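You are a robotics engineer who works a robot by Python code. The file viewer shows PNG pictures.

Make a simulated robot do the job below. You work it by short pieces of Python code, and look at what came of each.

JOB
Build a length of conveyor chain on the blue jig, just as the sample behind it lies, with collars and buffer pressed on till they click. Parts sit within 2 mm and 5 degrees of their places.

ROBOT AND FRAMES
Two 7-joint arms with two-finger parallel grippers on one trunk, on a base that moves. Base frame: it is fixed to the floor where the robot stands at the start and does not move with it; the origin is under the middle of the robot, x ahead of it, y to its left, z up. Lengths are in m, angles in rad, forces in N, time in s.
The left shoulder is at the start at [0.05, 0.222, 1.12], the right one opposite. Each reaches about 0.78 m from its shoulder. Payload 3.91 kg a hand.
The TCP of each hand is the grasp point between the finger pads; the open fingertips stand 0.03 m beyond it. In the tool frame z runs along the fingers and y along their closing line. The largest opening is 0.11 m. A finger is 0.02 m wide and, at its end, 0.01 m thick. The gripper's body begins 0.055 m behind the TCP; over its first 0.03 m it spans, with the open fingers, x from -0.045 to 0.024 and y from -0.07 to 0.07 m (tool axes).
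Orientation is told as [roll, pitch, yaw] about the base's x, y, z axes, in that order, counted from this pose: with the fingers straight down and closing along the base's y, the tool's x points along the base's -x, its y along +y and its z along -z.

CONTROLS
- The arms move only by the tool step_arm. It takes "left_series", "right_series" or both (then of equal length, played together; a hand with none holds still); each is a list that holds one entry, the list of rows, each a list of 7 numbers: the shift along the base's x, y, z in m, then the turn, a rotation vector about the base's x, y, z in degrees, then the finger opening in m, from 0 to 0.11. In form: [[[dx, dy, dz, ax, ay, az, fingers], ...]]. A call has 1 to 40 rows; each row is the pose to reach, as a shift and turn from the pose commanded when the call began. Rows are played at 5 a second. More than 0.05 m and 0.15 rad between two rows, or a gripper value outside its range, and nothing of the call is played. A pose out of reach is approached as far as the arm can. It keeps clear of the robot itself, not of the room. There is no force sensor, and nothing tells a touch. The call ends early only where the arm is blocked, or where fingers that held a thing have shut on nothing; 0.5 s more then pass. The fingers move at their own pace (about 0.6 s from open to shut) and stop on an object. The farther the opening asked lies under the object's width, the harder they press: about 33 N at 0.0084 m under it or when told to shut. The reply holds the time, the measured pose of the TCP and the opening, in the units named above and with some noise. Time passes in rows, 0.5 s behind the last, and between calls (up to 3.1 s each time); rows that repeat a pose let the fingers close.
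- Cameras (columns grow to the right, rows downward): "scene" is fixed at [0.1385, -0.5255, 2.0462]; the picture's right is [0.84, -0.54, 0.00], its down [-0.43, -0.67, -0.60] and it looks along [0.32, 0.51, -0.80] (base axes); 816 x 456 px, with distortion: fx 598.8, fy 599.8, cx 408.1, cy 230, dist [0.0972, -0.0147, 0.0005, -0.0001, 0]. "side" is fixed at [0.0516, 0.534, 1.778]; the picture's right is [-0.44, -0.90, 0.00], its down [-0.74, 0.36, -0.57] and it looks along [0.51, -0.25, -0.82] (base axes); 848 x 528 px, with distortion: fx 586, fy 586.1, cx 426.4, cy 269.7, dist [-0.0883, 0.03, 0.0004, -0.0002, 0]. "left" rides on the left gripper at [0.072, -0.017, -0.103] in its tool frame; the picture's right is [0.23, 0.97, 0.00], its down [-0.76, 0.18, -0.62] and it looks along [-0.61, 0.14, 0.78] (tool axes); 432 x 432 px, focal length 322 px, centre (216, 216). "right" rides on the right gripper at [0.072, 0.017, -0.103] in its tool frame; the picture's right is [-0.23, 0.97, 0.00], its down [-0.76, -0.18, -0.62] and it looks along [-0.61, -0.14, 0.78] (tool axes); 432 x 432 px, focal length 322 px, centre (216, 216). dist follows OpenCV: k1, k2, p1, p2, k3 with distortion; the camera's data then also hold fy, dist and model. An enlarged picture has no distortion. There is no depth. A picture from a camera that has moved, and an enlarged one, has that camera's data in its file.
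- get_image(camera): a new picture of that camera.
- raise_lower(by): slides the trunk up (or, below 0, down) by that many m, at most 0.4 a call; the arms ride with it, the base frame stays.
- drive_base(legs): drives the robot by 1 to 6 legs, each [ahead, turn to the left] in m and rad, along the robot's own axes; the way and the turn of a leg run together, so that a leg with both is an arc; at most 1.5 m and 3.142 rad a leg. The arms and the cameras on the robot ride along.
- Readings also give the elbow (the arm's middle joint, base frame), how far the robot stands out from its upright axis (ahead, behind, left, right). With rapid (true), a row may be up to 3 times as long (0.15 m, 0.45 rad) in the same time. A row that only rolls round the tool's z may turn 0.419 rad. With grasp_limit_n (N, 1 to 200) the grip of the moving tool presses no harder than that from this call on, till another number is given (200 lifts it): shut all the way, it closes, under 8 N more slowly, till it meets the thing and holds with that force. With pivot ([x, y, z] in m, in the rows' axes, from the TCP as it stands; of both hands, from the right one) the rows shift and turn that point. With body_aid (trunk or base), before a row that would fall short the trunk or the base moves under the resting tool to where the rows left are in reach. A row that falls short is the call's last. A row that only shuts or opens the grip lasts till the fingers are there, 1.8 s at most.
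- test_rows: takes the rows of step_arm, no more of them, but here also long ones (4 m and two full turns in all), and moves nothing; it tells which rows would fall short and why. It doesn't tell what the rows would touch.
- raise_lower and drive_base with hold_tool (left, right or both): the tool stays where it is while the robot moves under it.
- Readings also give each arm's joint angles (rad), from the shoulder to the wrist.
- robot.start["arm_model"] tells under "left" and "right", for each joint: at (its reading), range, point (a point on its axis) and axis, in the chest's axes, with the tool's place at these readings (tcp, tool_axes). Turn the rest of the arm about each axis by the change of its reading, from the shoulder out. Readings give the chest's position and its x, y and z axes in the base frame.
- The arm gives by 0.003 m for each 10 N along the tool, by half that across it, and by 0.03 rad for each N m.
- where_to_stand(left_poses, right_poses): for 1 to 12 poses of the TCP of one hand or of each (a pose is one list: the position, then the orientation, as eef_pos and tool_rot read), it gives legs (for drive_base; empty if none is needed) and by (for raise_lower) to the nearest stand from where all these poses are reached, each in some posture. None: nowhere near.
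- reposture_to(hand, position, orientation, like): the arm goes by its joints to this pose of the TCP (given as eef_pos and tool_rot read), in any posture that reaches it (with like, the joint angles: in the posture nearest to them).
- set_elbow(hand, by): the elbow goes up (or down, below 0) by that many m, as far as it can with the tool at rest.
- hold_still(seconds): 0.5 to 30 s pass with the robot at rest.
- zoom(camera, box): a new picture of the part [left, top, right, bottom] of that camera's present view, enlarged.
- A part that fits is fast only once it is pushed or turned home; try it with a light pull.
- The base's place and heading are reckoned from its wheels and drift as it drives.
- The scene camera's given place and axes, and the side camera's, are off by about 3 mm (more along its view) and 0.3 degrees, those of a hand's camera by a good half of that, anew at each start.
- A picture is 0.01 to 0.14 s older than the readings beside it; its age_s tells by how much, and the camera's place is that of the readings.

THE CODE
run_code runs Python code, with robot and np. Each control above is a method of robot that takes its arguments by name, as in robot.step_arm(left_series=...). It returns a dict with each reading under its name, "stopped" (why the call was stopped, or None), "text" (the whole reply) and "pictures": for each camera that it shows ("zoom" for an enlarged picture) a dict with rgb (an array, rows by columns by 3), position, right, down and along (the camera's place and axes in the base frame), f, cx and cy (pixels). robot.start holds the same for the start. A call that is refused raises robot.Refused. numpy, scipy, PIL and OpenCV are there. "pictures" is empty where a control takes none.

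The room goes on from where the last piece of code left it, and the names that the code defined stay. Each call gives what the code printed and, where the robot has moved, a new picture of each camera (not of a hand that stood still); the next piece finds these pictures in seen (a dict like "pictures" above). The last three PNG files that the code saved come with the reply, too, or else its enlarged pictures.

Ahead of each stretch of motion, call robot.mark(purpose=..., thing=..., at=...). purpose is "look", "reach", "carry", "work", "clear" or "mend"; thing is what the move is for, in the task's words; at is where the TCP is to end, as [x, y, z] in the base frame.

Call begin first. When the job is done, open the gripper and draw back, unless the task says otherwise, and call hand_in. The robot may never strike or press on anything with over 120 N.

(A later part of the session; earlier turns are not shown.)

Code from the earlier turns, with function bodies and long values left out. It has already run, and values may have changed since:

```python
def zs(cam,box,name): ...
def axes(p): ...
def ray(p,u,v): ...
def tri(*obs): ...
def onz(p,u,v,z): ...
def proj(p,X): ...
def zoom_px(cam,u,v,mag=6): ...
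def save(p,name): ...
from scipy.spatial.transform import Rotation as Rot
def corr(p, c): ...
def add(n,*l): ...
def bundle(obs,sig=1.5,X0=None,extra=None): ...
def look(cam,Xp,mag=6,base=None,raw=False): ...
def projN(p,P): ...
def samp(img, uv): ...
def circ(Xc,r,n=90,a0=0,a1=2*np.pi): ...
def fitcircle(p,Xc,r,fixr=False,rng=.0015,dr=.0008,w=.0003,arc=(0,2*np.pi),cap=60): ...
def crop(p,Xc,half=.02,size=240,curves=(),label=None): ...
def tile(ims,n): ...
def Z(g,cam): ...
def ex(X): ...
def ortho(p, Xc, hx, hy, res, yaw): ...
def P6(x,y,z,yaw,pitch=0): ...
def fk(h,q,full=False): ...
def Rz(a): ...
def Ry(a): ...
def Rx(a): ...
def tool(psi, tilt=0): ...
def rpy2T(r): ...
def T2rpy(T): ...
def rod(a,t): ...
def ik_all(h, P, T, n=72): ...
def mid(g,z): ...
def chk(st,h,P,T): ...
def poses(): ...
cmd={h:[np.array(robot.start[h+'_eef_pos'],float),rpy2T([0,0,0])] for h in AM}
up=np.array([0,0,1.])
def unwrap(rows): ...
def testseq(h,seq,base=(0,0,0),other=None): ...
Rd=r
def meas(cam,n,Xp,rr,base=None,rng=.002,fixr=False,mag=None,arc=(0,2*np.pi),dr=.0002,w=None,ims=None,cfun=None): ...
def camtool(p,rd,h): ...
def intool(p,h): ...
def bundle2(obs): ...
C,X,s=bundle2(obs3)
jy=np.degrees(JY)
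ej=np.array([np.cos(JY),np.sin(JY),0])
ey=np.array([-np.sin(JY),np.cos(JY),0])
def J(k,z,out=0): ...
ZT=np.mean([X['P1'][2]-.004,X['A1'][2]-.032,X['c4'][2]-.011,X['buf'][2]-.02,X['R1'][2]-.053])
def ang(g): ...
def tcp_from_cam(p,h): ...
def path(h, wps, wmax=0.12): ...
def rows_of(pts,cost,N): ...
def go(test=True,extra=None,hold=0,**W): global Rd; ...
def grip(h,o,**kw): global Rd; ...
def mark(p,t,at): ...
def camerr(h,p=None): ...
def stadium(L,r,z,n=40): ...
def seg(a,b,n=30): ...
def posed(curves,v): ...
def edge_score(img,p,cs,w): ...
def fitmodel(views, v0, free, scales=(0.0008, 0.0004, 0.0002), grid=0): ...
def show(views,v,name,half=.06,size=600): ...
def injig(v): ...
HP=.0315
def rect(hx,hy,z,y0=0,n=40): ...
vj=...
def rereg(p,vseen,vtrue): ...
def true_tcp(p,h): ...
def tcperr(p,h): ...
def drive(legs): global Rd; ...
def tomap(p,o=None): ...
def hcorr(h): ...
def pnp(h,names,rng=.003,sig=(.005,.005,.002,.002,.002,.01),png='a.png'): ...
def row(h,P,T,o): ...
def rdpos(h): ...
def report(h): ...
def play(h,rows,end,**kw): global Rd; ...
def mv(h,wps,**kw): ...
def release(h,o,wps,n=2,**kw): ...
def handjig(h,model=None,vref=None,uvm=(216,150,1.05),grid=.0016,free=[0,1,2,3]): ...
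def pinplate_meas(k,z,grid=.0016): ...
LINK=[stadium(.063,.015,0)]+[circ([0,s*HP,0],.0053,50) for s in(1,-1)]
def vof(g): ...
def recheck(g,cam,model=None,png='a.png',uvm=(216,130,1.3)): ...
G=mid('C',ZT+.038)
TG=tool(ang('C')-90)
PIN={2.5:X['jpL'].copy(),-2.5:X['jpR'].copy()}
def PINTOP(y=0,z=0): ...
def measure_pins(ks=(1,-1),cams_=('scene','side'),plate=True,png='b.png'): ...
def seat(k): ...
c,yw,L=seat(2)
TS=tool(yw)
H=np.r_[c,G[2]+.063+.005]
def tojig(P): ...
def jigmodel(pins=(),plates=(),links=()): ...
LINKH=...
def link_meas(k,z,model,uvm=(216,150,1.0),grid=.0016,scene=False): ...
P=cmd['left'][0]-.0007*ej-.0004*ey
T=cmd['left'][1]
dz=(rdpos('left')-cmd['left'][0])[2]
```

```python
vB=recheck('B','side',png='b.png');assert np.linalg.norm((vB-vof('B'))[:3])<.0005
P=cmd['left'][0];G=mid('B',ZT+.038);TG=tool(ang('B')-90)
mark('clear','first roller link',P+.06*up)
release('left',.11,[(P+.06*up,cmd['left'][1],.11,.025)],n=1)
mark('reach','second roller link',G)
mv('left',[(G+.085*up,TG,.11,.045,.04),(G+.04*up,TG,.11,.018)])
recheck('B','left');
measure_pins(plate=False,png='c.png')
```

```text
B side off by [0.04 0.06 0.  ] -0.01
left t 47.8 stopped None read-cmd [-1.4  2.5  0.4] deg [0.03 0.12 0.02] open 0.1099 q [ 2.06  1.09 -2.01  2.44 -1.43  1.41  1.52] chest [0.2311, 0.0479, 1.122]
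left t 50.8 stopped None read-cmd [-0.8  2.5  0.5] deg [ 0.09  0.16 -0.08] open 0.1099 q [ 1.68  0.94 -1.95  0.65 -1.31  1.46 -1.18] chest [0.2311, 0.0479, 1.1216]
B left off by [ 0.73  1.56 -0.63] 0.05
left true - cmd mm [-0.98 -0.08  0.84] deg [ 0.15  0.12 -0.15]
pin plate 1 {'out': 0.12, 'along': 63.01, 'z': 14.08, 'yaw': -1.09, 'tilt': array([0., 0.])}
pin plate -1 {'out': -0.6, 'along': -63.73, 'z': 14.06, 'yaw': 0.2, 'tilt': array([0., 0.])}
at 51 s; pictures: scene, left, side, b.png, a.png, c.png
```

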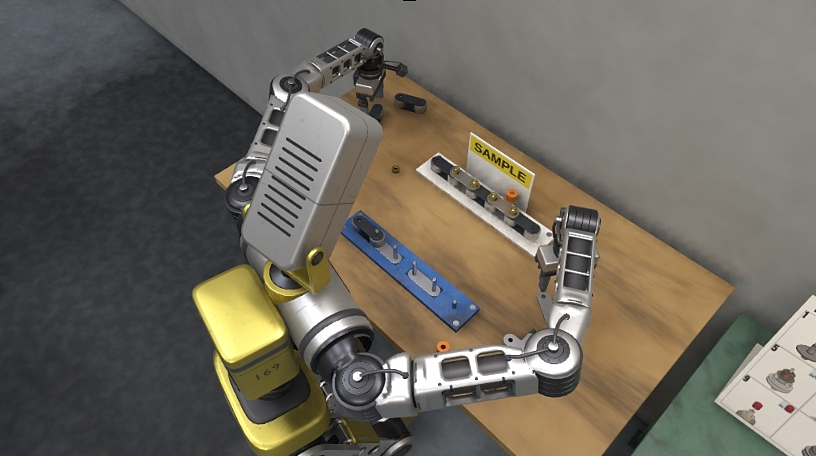

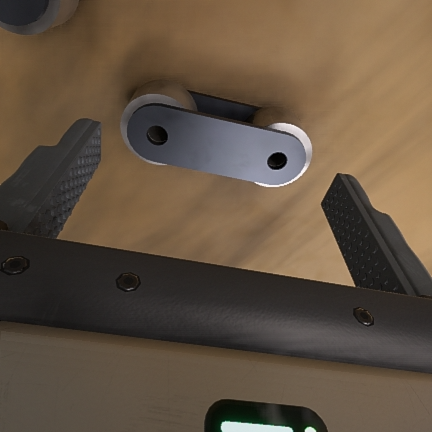

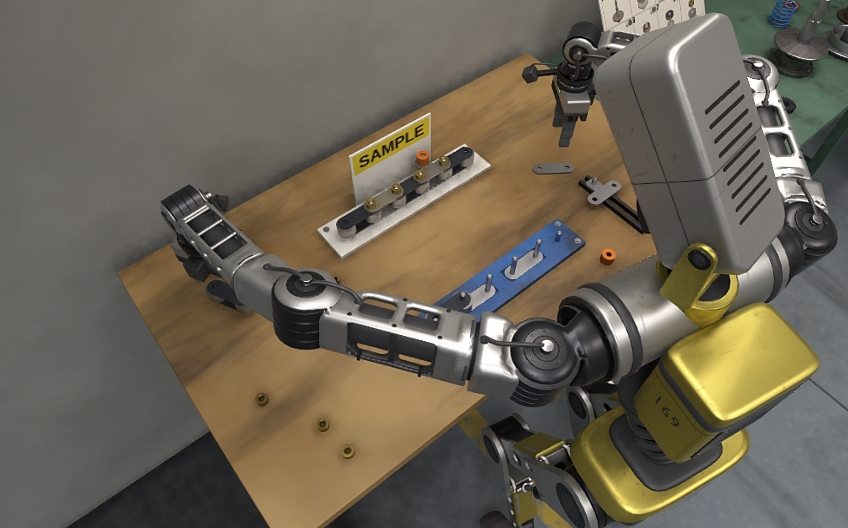

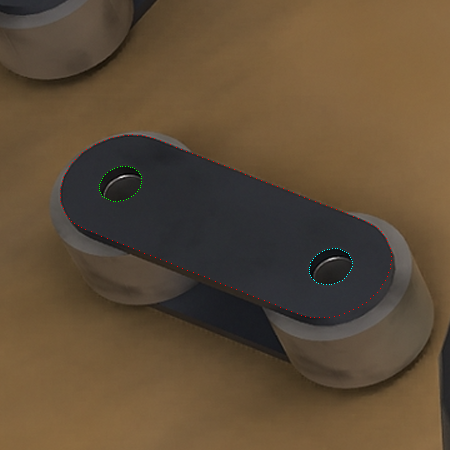

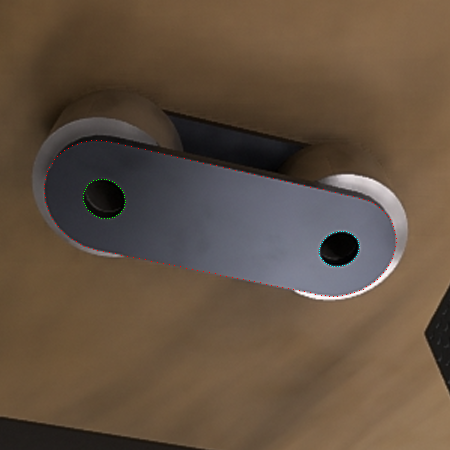

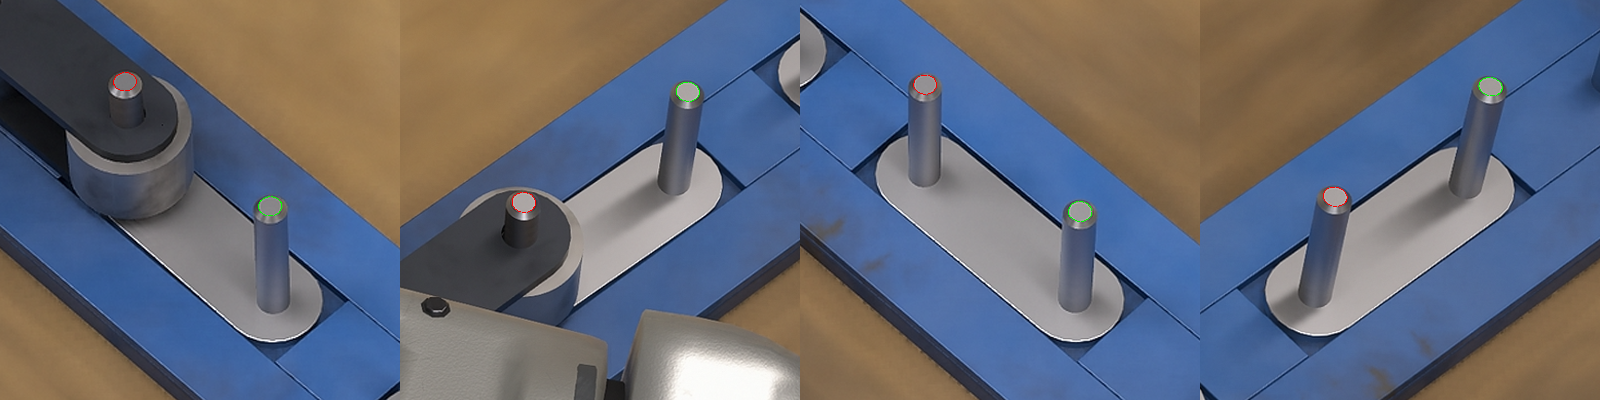

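```python
G=G+[.0005,0,-.0005]
mv('left',[(G,TG,.11,.016)])
grip('left',.09)
assert abs(Rd['left_opening']-.1005)<.002
ps=look('scene',J(2,ZT+.04));vL1=fitmodel([(ps,LINK)],np.r_[J(2,ZT+.046),jy,0,0],[0,1,3],grid=.0008);print('link1',injig(vL1))
c,yw,L=seat(0);print(c,yw,L)
TS=tool(yw);H=np.r_[c,G[2]+.063+.006]
mark('carry','second roller link',np.r_[c,G[2]+.014])
mv('left',[(G+.09*up+[-.006,-.005,0],TG,.09,.025,.045),(H+.024*up,TS,.09,.045,.022),(H,TS,.09,.01)])
v=link_meas(0,.100,jigmodel([1.5,-1.5],[1,-1],[vL1]),scene=True)
```

```text
left t 52.1 stopped None read-cmd [-0.7  2.   0.4] deg [0.09 0.16 0.03] open 0.1099 q [ 1.58  0.92 -1.93  0.6  -1.28  1.38 -1.2 ] chest [0.2311, 0.0479, 1.1216]
left grip 0.09 -> 0.1008 None t 53.1
link1 {'out': 0.71, 'along': 126.18, 'z': 46.0, 'yaw': 0.64, 'tilt': array([0., 0.])}
[0.5452 0.1357] 12.611411139397845 0.063740552873134
left t 56.9 stopped None read-cmd [-1.4  1.  -1.5] deg [ 0.03  0.42 -0.23] open 0.1006 q [ 2.    0.55 -1.95  2.21 -1.35  1.24  1.77] chest [0.2306, 0.0489, 1.1202]
jig in hand cam {'out': 0.51, 'along': 1.79, 'z': 13.85, 'yaw': -0.02, 'tilt': array([0., 0.])}
left true - cmd mm [-0.17  0.04 -0.46] deg [-0.02  0.38 -0.29]
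{'out': -0.05, 'along': -0.58, 'z': 99.93, 'yaw': -0.39, 'tilt': array([0., 0.])}
{'out': 0.05, 'along': -0.63, 'z': 99.96, 'yaw': -0.46, 'tilt': array([0.15, 0.47])}
 hole-pin out 0.52 along -0.56 up 4.96
 hole-pin out 0.24 along 0.18 up 4.82
at 57 s; pictures: scene, left, side, a.png, b.png
```

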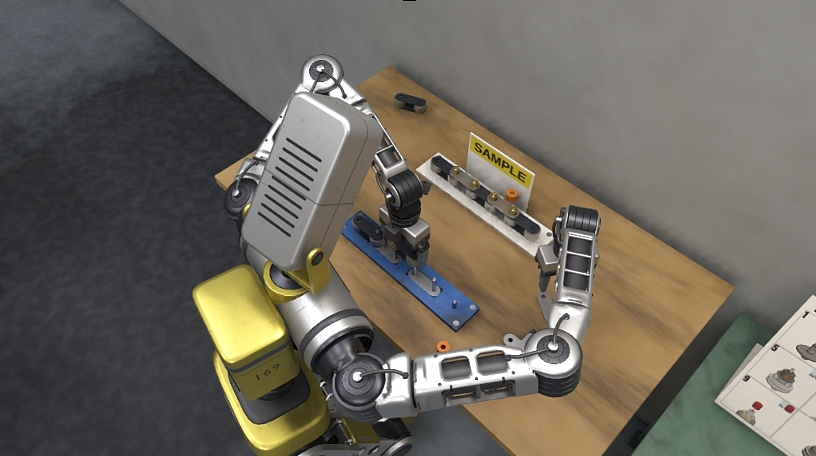

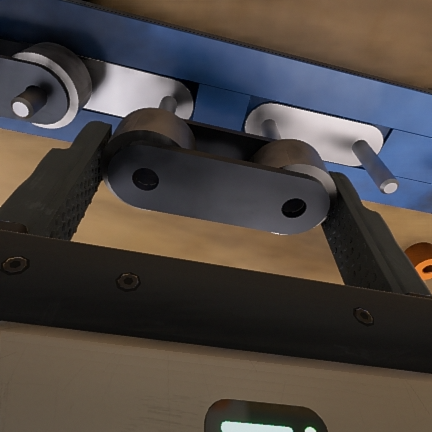

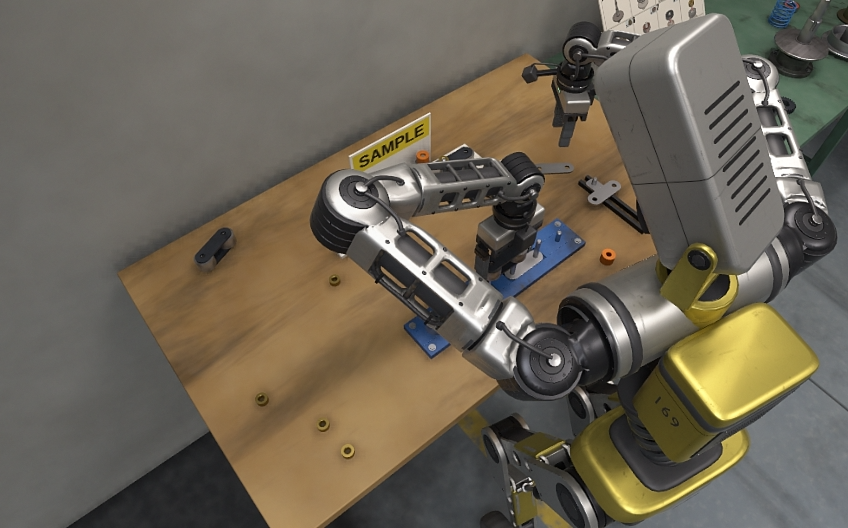

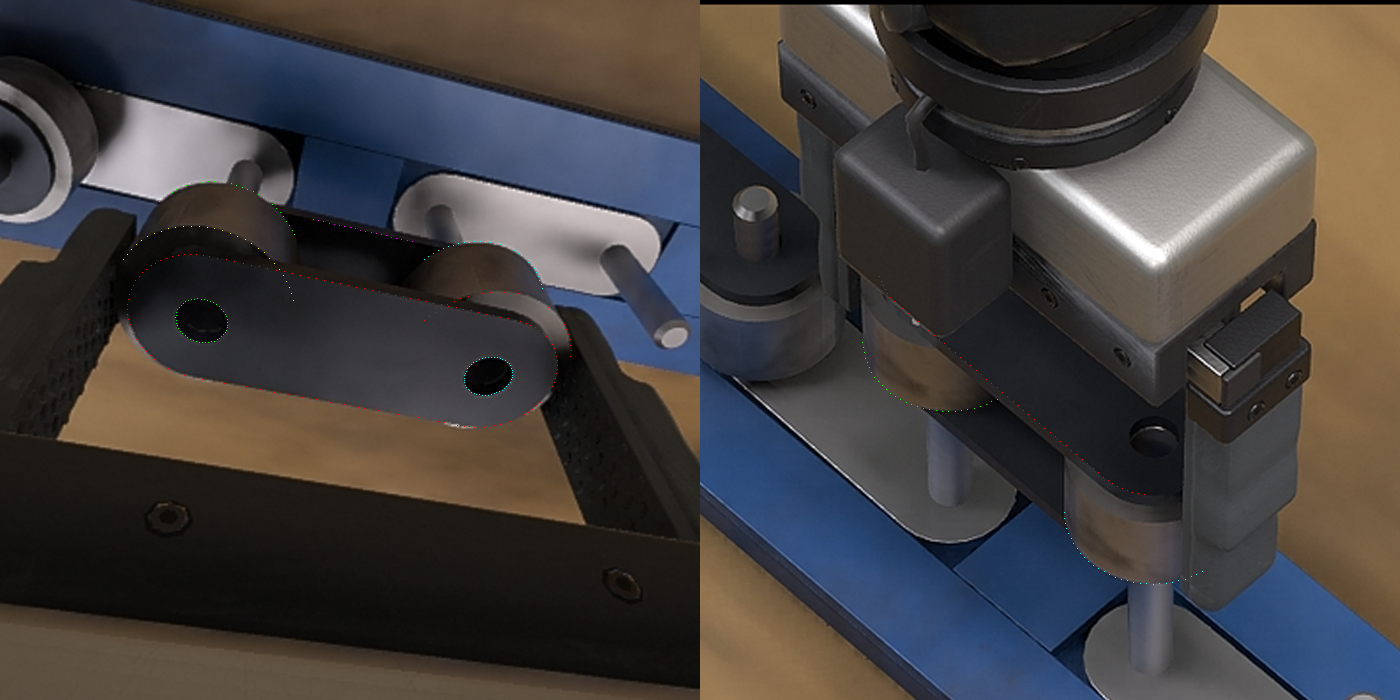

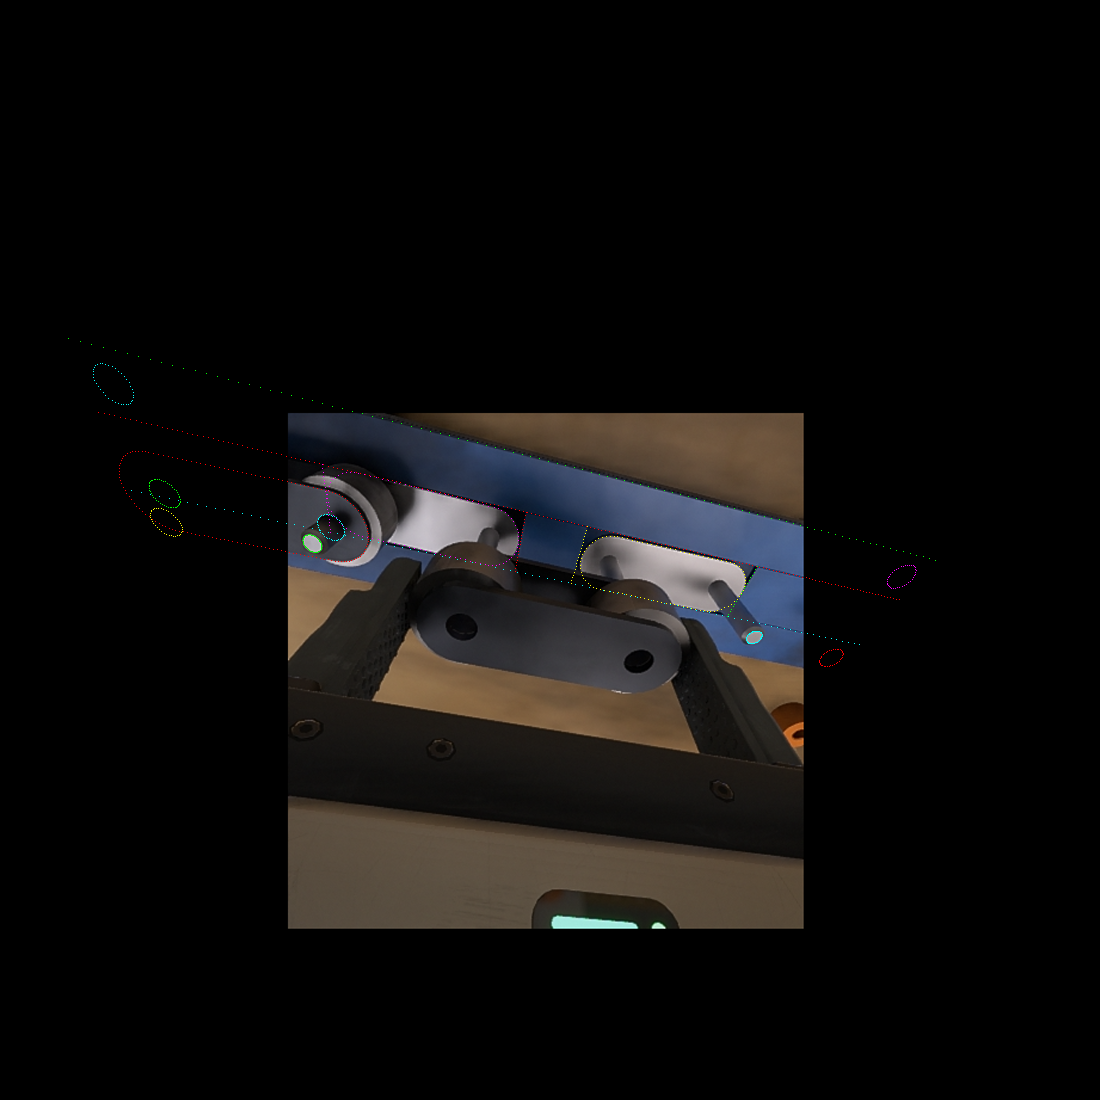

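```python
P=cmd['left'][0]-.0007*ej+.0002*ey;T=Rot.from_rotvec(-np.radians(.2)*ey).as_matrix()@cmd['left'][1]
mv('left',[(P-.002*up,T,.09,.004),(P-.014*up,T,.09,.005)])
assert (rdpos('left')-cmd['left'][0])[2]<.003
mv('left',[(P-.0545*up,T,.09,.008)])
dz=(rdpos('left')-cmd['left'][0])[2]
v=link_meas(0,.046+max(dz-.001,0),jigmodel([],[]),scene=True)
```

```text
left t 58.2 stopped None read-cmd [-1.3  1.4 -0.6] deg [ 0.01 -0.03 -0.23] open 0.1006 q [ 1.97  0.54 -1.98  2.22 -1.4   1.22  1.8 ] chest [0.2306, 0.0489, 1.1202]
left t 60.0 stopped None read-cmd [-1.2  1.3  0.9] deg [ 0.01 -0.03 -0.23] open 0.1006 q [ 1.9   0.51 -2.05  2.21 -1.52  1.16  1.84] chest [0.2305, 0.0489, 1.1206]
jig in hand cam {'out': 0.34, 'along': 3.23, 'z': 17.0, 'yaw': -0.21, 'tilt': array([0., 0.])}
left true - cmd mm [ 0.44 -1.91 -1.62] deg [ 0.02 -0.08 -0.1 ]
{'out': -0.68, 'along': -2.49, 'z': 43.85, 'yaw': -0.14, 'tilt': array([0., 0.])}
{'out': -0.71, 'along': -2.44, 'z': 43.84, 'yaw': -0.06, 'tilt': array([-0.24, -0.27])}
 hole-pin out -0.05 along -2.59 up -51.37
 hole-pin out 0.11 along -1.85 up -51.09
at 60 s; pictures: scene, left, side, a.png, b.png
```

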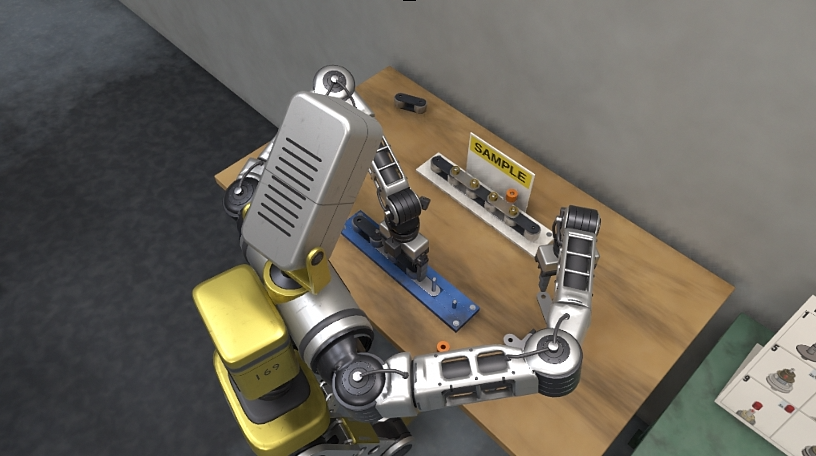

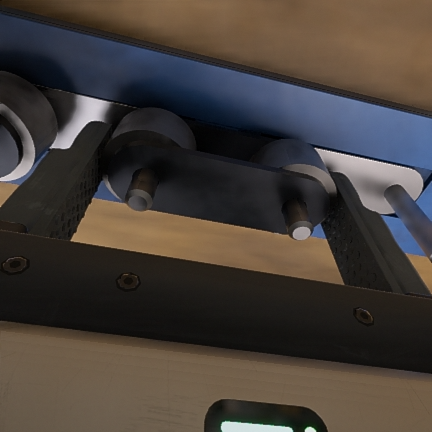

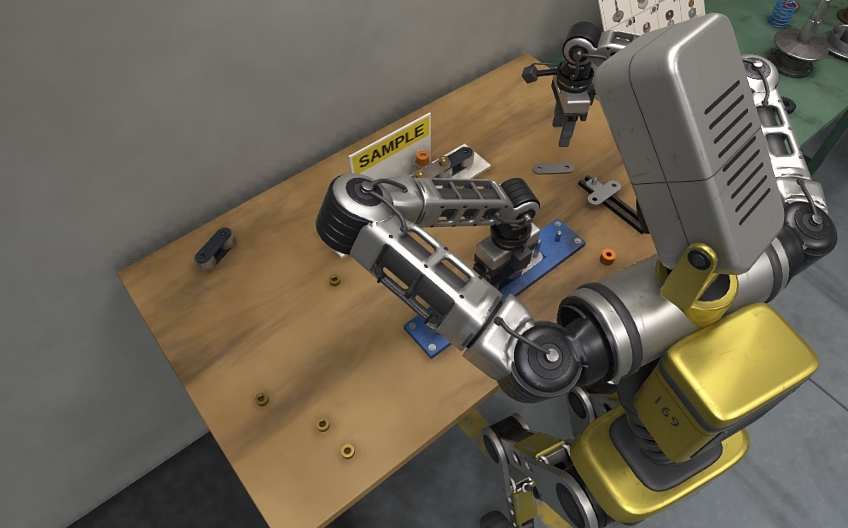

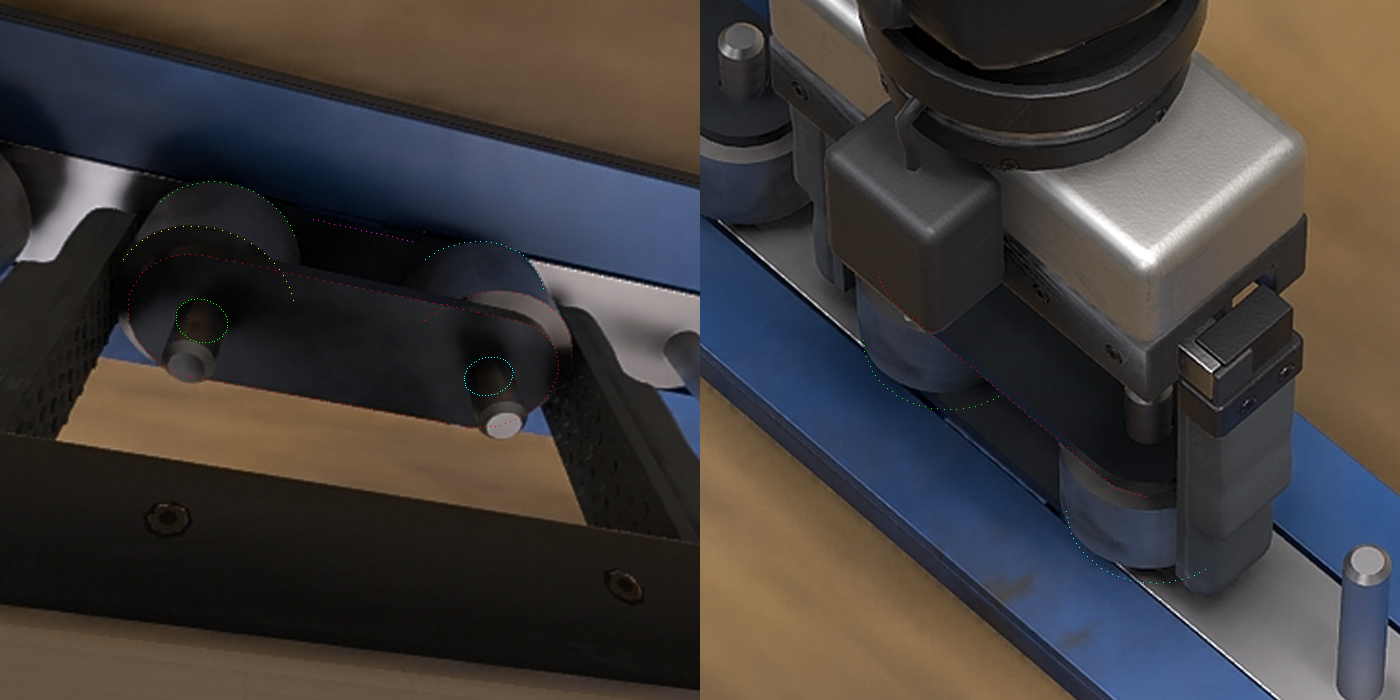

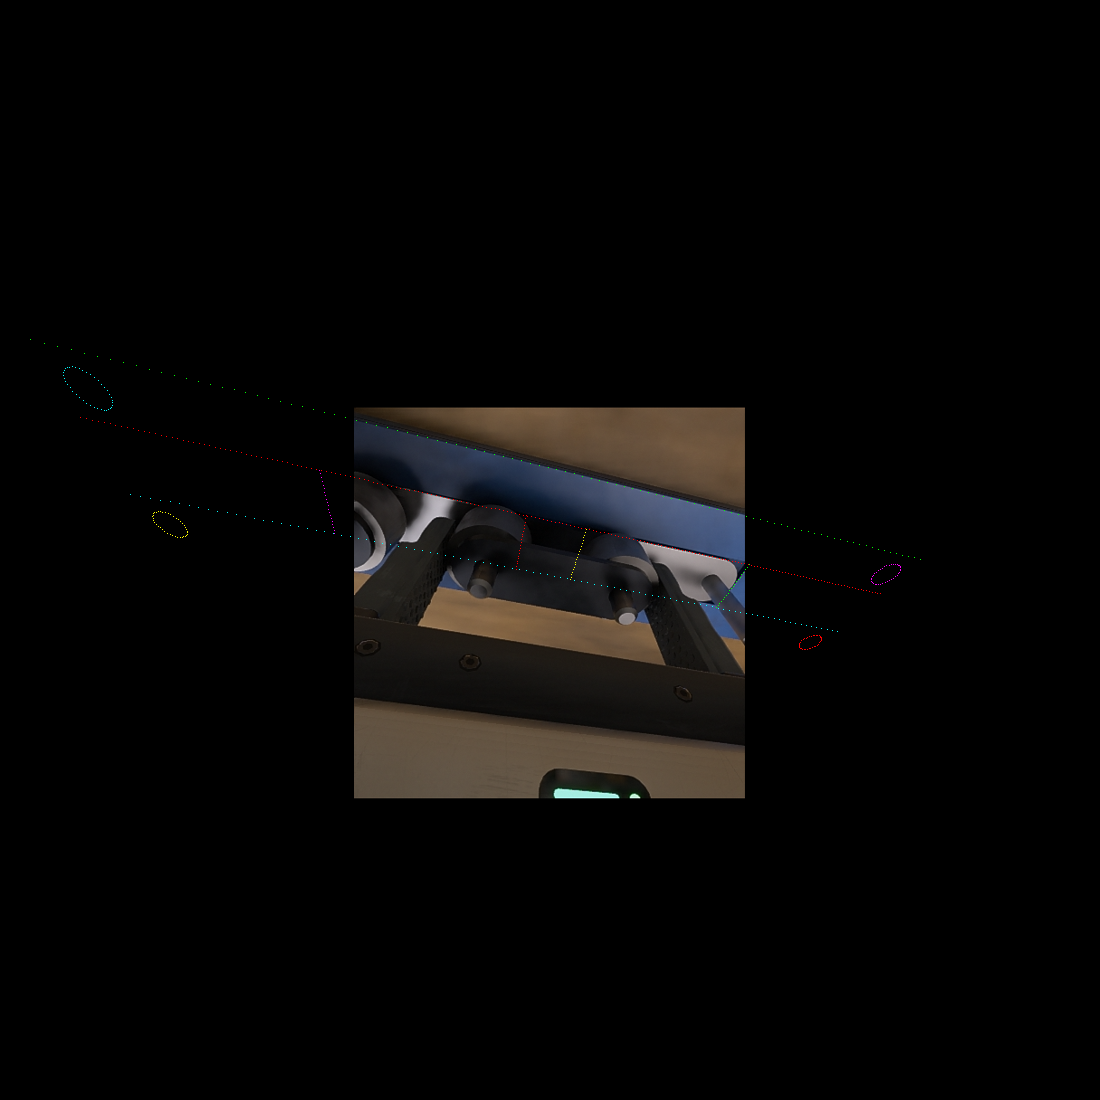

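```python
vA=recheck('A','side',png='b.png');assert np.linalg.norm((vA-vof('A'))[:3])<.0005
tA=34;TG=tool(ang('A')+90,tA);G=mid('A',ZT+.021)-.018*TG[:,2];P=cmd['left'][0];TS=tool(jy,tA)
t=testseq('left',[(P+.065*up,cmd['left'][1]),(G+.09*up-[.02,.015,0],TG),(G+.04*up,TG),(G,TG),(G+.08*up,TG),(J(-2,ZT+.115)-.018*TS[:,2],TS),(J(-2,ZT+.089)-.018*TS[:,2],TS),(J(-2,ZT+.035)-.018*TS[:,2],TS)]);print(t)
assert 'every row' in t
mark('clear','second roller link',P+.065*up)
release('left',.108,[(P+.065*up,cmd['left'][1],.108,.025)],n=1)
mark('reach','third roller link',G)
mv('left',[(G+.10*up-[.01,.007,0],TG,.11,.045,.05),(G+.04*up,TG,.11,.018)])
recheck('A','left',uvm=(216,200,1.2));
measure_pins(plate=False,png='c.png')
```

```text
A side off by [0.01 0.06 0.  ] 0.09
every row is in reach
left t 61.8 stopped None read-cmd [-1.8  2.5 -0.3] deg [ 0.01 -0.03 -0.23] open 0.1079 q [ 2.03  0.55 -1.94  2.22 -1.32  1.25  1.77] chest [0.2304, 0.0488, 1.1201]
left t 65.5 stopped None read-cmd [-1.7  0.8 -0.2] deg [ 0.1   0.03 -0.17] open 0.1079 q [ 1.67  0.86 -2.04  0.79 -1.61  0.84  0.68] chest [0.2304, 0.0488, 1.1197]
A left off by [ 1.51 -0.16 -0.23] 0.06
left true - cmd mm [-2.91  0.52  1.28] deg [ 0.05  0.03 -0.29]
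pin plate 1 {'out': 0.33, 'along': 62.72, 'z': 14.07, 'yaw': -0.66, 'tilt': array([0., 0.])}
pin plate -1 {'out': -0.38, 'along': -63.26, 'z': 14.05, 'yaw': -0.05, 'tilt': array([0., 0.])}
at 65 s; pictures: scene, left, side, b.png, a.png, c.png
```

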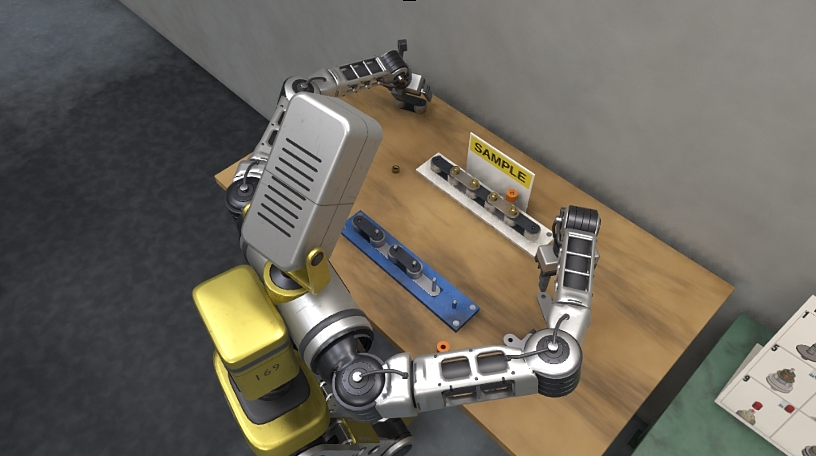

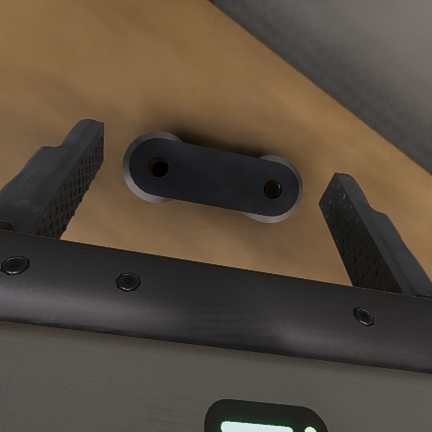

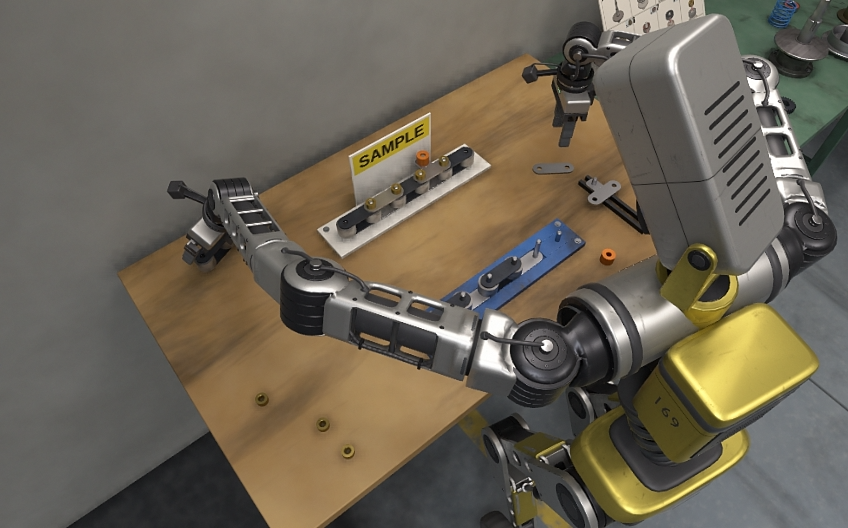

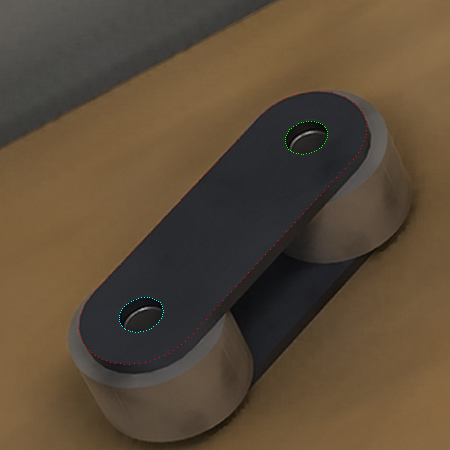

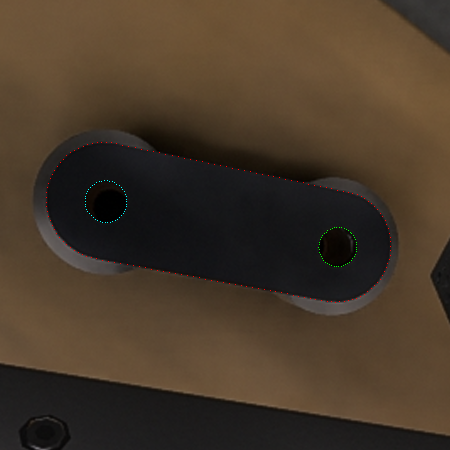

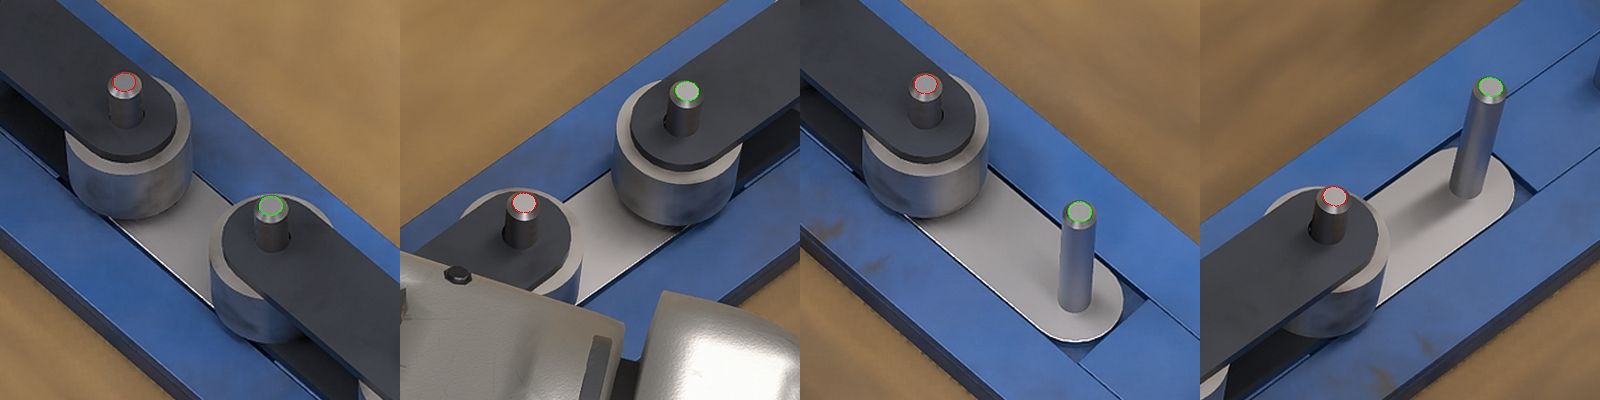

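```python
G=G+[.0025,-.0004,-.001]
mv('left',[(G+.025*up,TG,.108,.012,.005),(G,TG,.108,.014)])
grip('left',.09)
assert abs(Rd['left_opening']-.1005)<.002
ps=look('scene',J(0,ZT+.04));vL2=fitmodel([(ps,LINK[:1]),(look('side',J(0,ZT+.04)),LINK[:1])],np.r_[J(0,ZT+.046),jy,0,0],[0,1,2,3],grid=.0008);print('link2',injig(vL2))
c,yw,L=seat(-2);print(c,yw,L)
TS=tool(yw,tA);H=np.r_[c,ZT+.021+.063+.007]-.018*TS[:,2]
mark('carry','third roller link',H-.056*up)
mv('left',[(G+.09*up+[-.012,-.008,0],TG,.09,.025,.045),(np.array([.68,.36,H[2]+.03]),tool(25,tA),.09,.045,.1),(H+.024*up,TS,.09,.045,.022),(H,TS,.09,.01)])
LINKH_=LINKH;LINKH=LINK+[circ([0,s*HP,-.004],.019,50) for s in(1,-1)]
v=link_meas(-2,.102,jigmodel([-.5],[-1],[vL2]),scene=True,uvm=(216,216,1.0),grid=.0024)
```

```text
left t 66.9 stopped None read-cmd [-1.8  2.8 -1.2] deg [-0.01  0.09 -0.2 ] open 0.1079 q [ 1.56  0.82 -2.02  0.71 -1.59  0.77  0.67] chest [0.2305, 0.0489, 1.1197]
left grip 0.09 -> 0.1005 None t 67.4
link2 {'out': 0.27, 'along': -0.16, 'z': 45.97, 'yaw': -0.3, 'tilt': array([0., 0.])}
[0.5735 0.0132] 13.18913418459438 0.0627675233337638
left t 71.9 stopped None read-cmd [-0.4  1.6  0.1] deg [0.11 0.17 0.09] open 0.1006 q [ 1.89 -0.05 -1.84  2.05 -1.84  1.58  2.34] chest [0.2306, 0.0488, 1.1202]
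jig in hand cam {'out': 0.1, 'along': 2.85, 'z': 13.38, 'yaw': -0.1, 'tilt': array([0., 0.])}
left true - cmd mm [-0.26 -0.09  0.46] deg [0.28 0.16 0.14]
{'out': -0.19, 'along': -126.37, 'z': 103.06, 'yaw': 0.75, 'tilt': array([0., 0.])}
{'out': -0.2, 'along': -126.39, 'z': 103.07, 'yaw': 0.79, 'tilt': array([ 0.08, -0.46])}
 hole-pin out 0.03 along -0.09 up 8.06
 hole-pin out 0.49 along -0.31 up 31.00
at 72 s; pictures: scene, left, side, a.png, b.png
```

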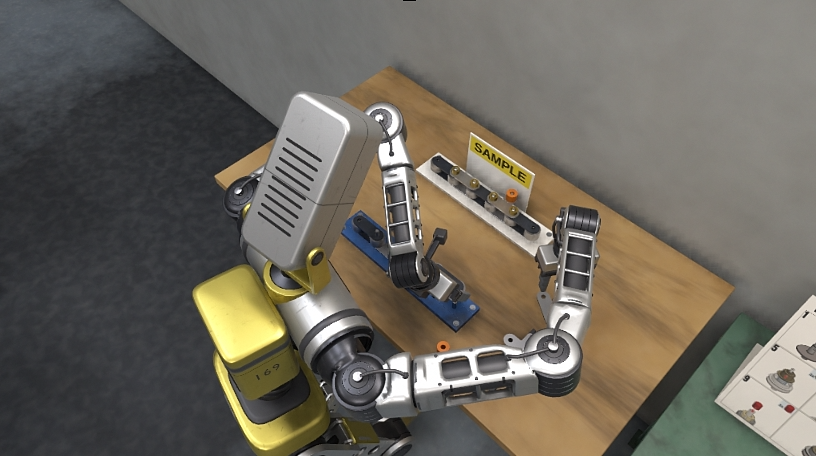

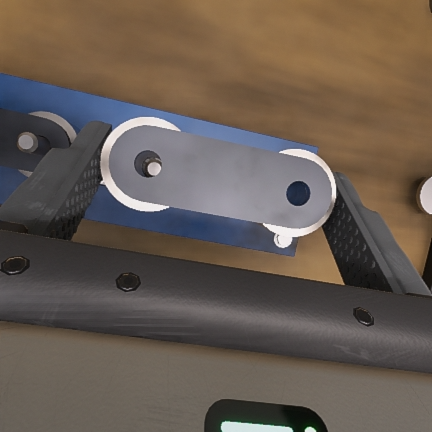

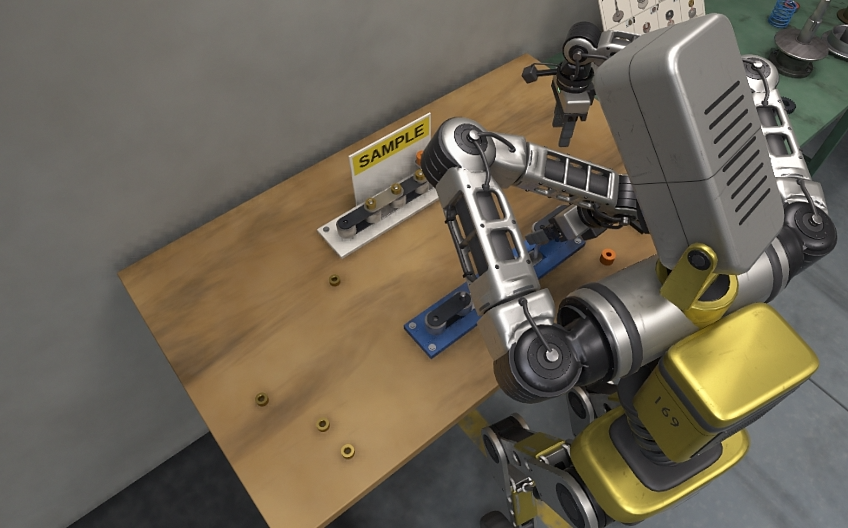

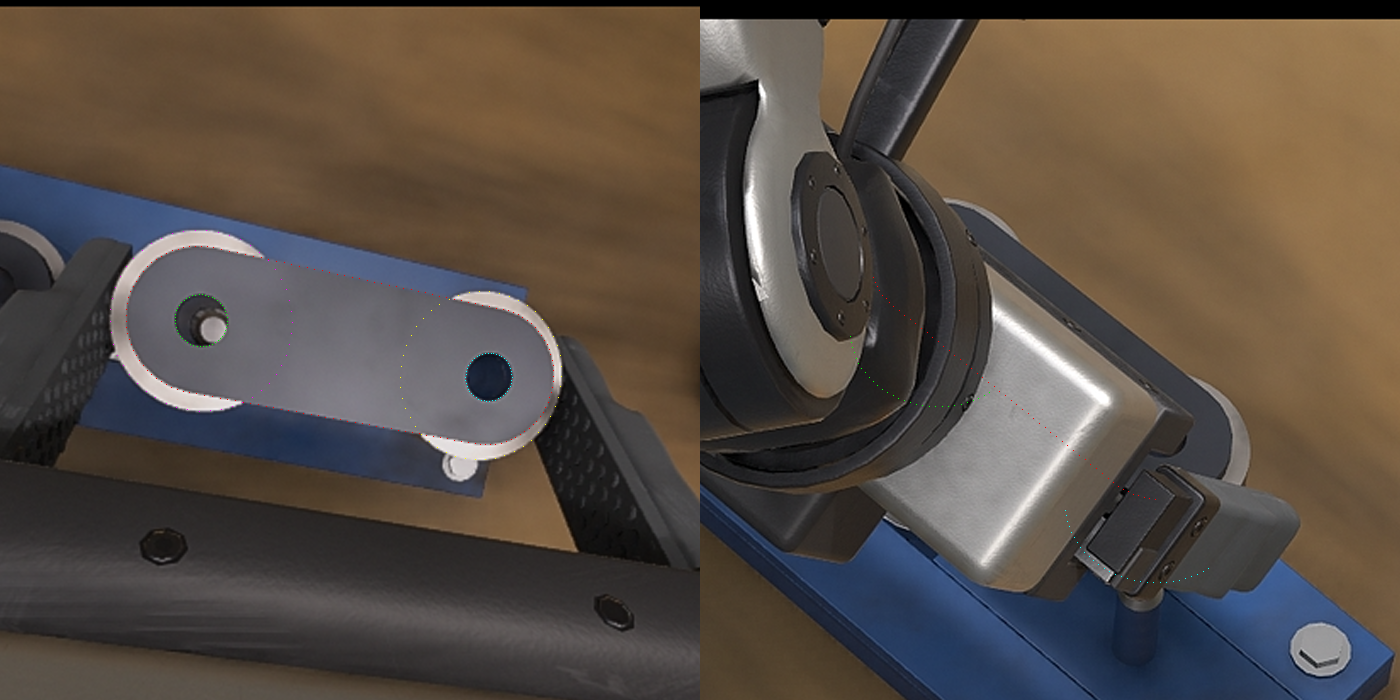

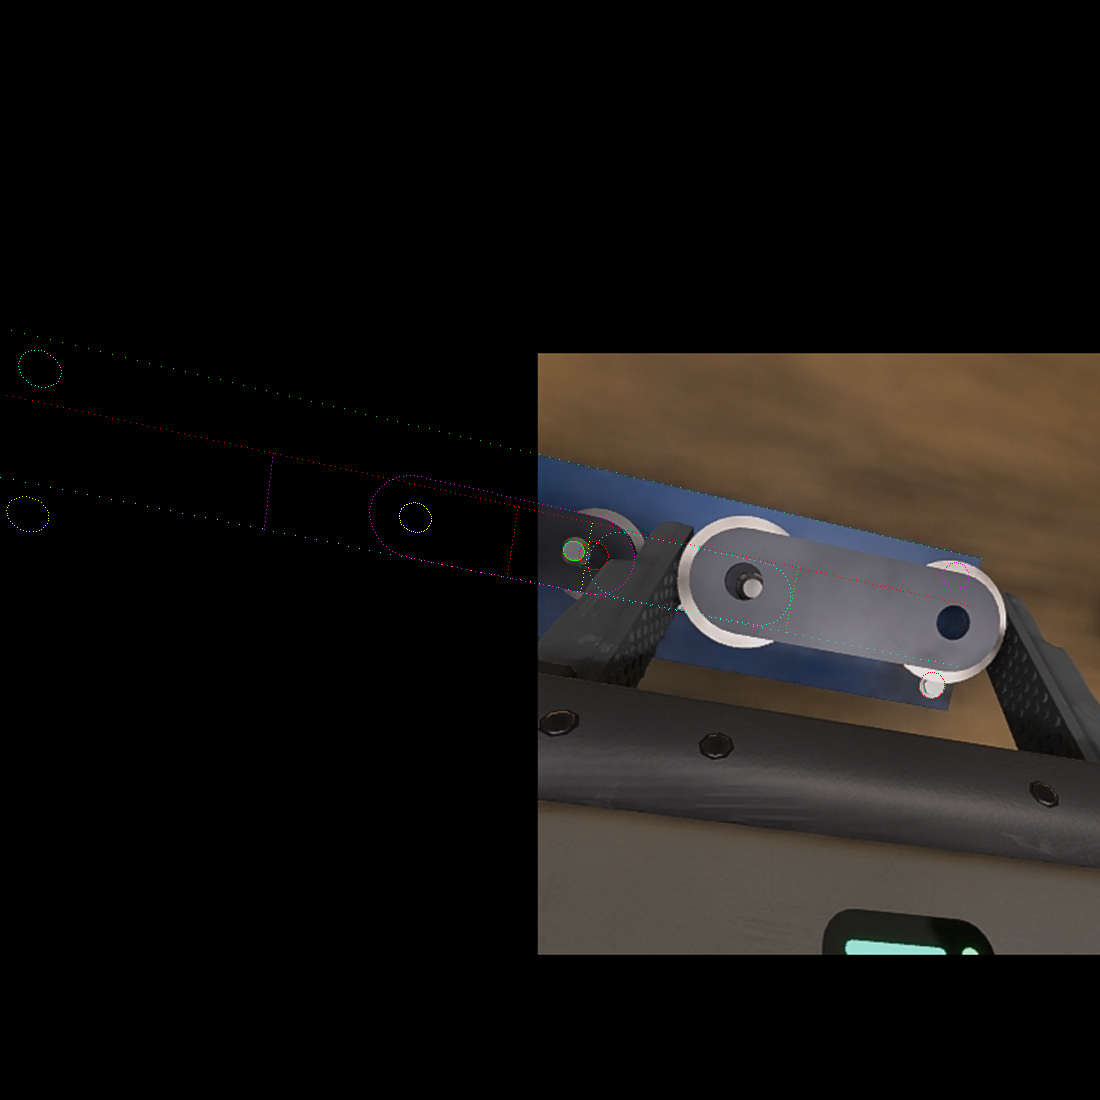

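```python
P=cmd['left'][0]-.0004*ej+.0002*ey;T=Rz(-.3)@cmd['left'][1]
mv('left',[(P-.004*up,T,.09,.005),(P-.017*up,T,.09,.005)])
assert (rdpos('left')-cmd['left'][0])[2]<.0035
mv('left',[(P-.0575*up,T,.09,.007)])
ph=hcorr('left')(zoom_px('left',216,190,1.3));pd_=look('side',J(-2,ZT+.04));ps=look('scene',J(-2,ZT+.04))
v=fitmodel([(ph,LINKH)],np.r_[J(-2,ZT+.046),jy,0,0],[0,1,2,3],grid=.0024);print(injig(v))
show([(ph,LINK),(pd_,LINK),(ps,LINK)],np.r_[J(-2,ZT+.046),jy,0,0],'a.png',size=500)
```

```text
left t 73.2 stopped None read-cmd [-1.6  0.8  0.7] deg [ 0.25  0.2  -0.03] open 0.1006 q [ 1.86 -0.06 -1.88  2.05 -1.89  1.57  2.37] chest [0.2307, 0.0488, 1.1202]
left t 75.1 stopped None read-cmd [-1.1  0.2 -0. ] deg [ 0.16  0.18 -0.04] open 0.1006 q [ 1.78 -0.1  -1.97  2.02 -1.98  1.53  2.41] chest [0.2308, 0.0488, 1.1202]
{'out': 0.41, 'along': -124.21, 'z': 46.6, 'yaw': 0.39, 'tilt': array([0., 0.])}
at 75 s; pictures: scene, left, side, a.png
```

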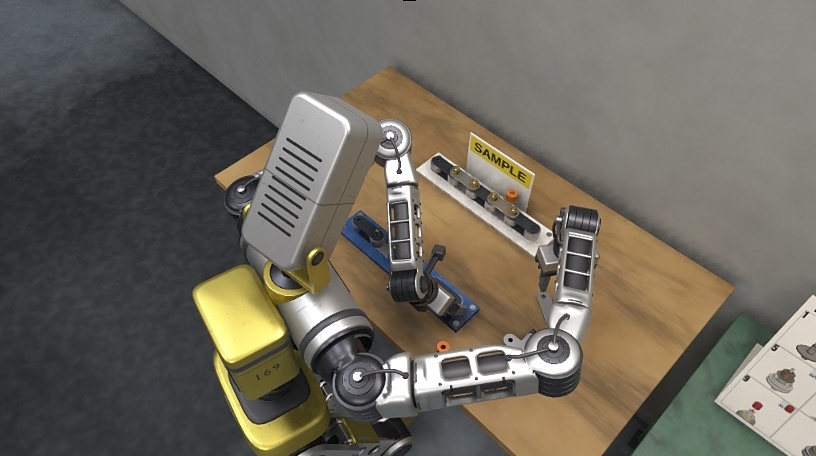

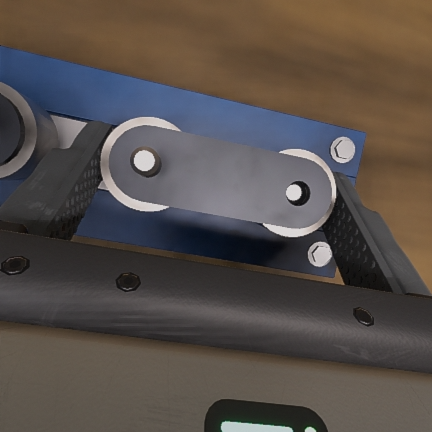

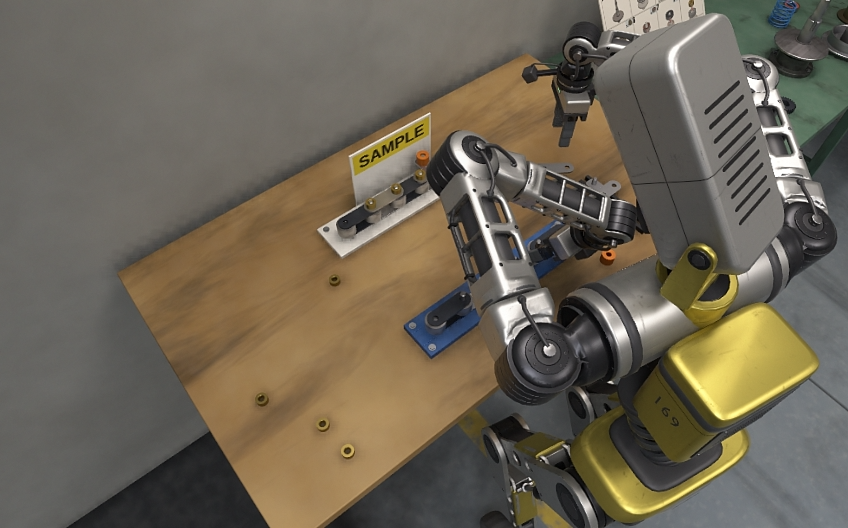

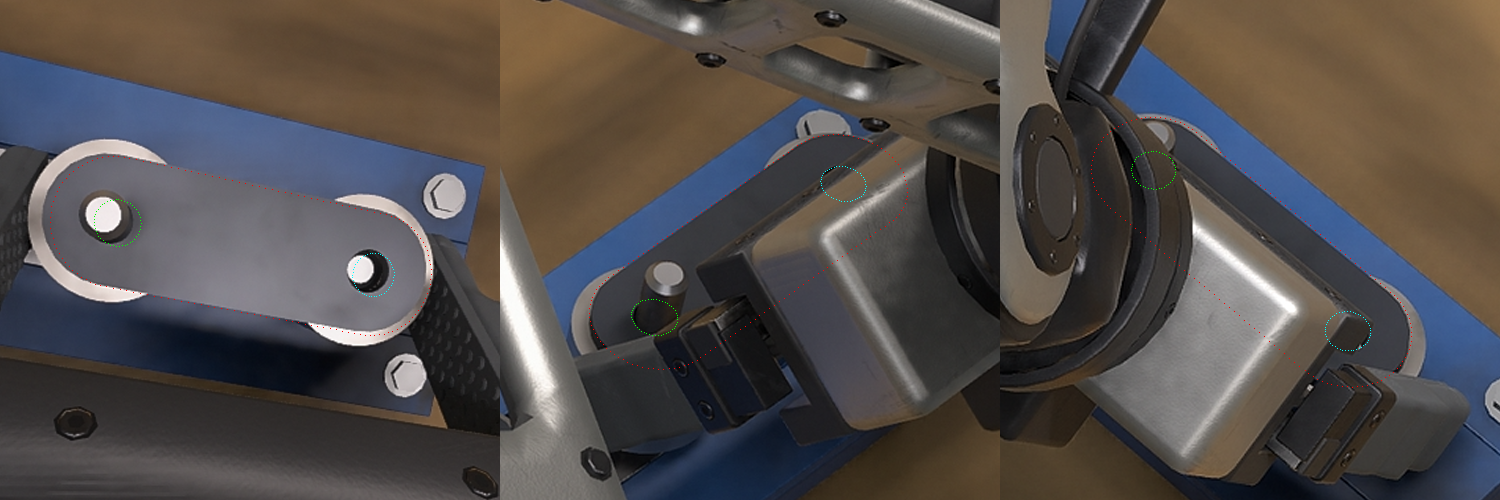

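```python
P=cmd['left'][0]
mark('clear','third roller link',P+.065*up)
release('left',.108,[(P+.068*up,cmd['left'][1],.108,.025)],n=1)
Hc=np.r_[X['c1'][:2],ZT+.085]
mark('reach','first collar',Hc)
mv('left',[(J(-1,.99,.04),tool(jy,20),.09,.04,.05),(Hc+.05*up,tool(jy),.045,.045,.04),(Hc,tool(jy),.04,.02)])
ims=[]
LV={}
for k in(2,0,-2):
    views=[(look(c,J(k,ZT+.04)),LINK[:1]) for c in('scene','side')]
    LV[k]=fitmodel(views,np.r_[J(k,ZT+.046),jy,0,0],[0,1,2,3],grid=.0008);print('link',k,injig(LV[k]))
measure_pins(plate=False,png='c.png')
vP=recheck('P','side',png='b.png')
recheck('P','right',uvm=(216,90,2));
```

```text
left t 76.9 stopped None read-cmd [-0.5  0.8  0.8] deg [ 0.15 -0.    0.1 ] open 0.1079 q [ 1.91 -0.04 -1.81  2.05 -1.82  1.59  2.33] chest [0.2304, 0.0488, 1.12]
left t 80.3 stopped None read-cmd [-1.6  2.3  1.2] deg [-0.15  0.14 -0.32] open 0.0394 q [ 1.76  1.11 -1.84  1.59 -1.49  1.46  0.68] chest [0.2316, 0.0495, 1.1211]
link 2 {'out': 0.62, 'along': 126.07, 'z': 45.97, 'yaw': 0.64, 'tilt': array([0., 0.])}
link 0 {'out': 0.26, 'along': -0.15, 'z': 45.97, 'yaw': -0.31, 'tilt': array([0., 0.])}
link -2 {'out': -0.66, 'along': -125.87, 'z': 46.08, 'yaw': 0.34, 'tilt': array([0., 0.])}
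pin plate 1 {'out': 0.33, 'along': 62.73, 'z': 14.07, 'yaw': -0.66, 'tilt': array([0., 0.])}
pin plate -1 {'out': -0.54, 'along': -63.08, 'z': 14.09, 'yaw': -0.31, 'tilt': array([0., 0.])}
P side off by [ 0.04 -0.02  0.  ] 0.0
P right off by [1.05 1.05 1.52] -0.11
right true - cmd mm [ 1.16  1.89 -0.68] deg [0.25 0.01 0.16]
at 80 s; pictures: scene, left, side, c.png, b.png, a.png
```

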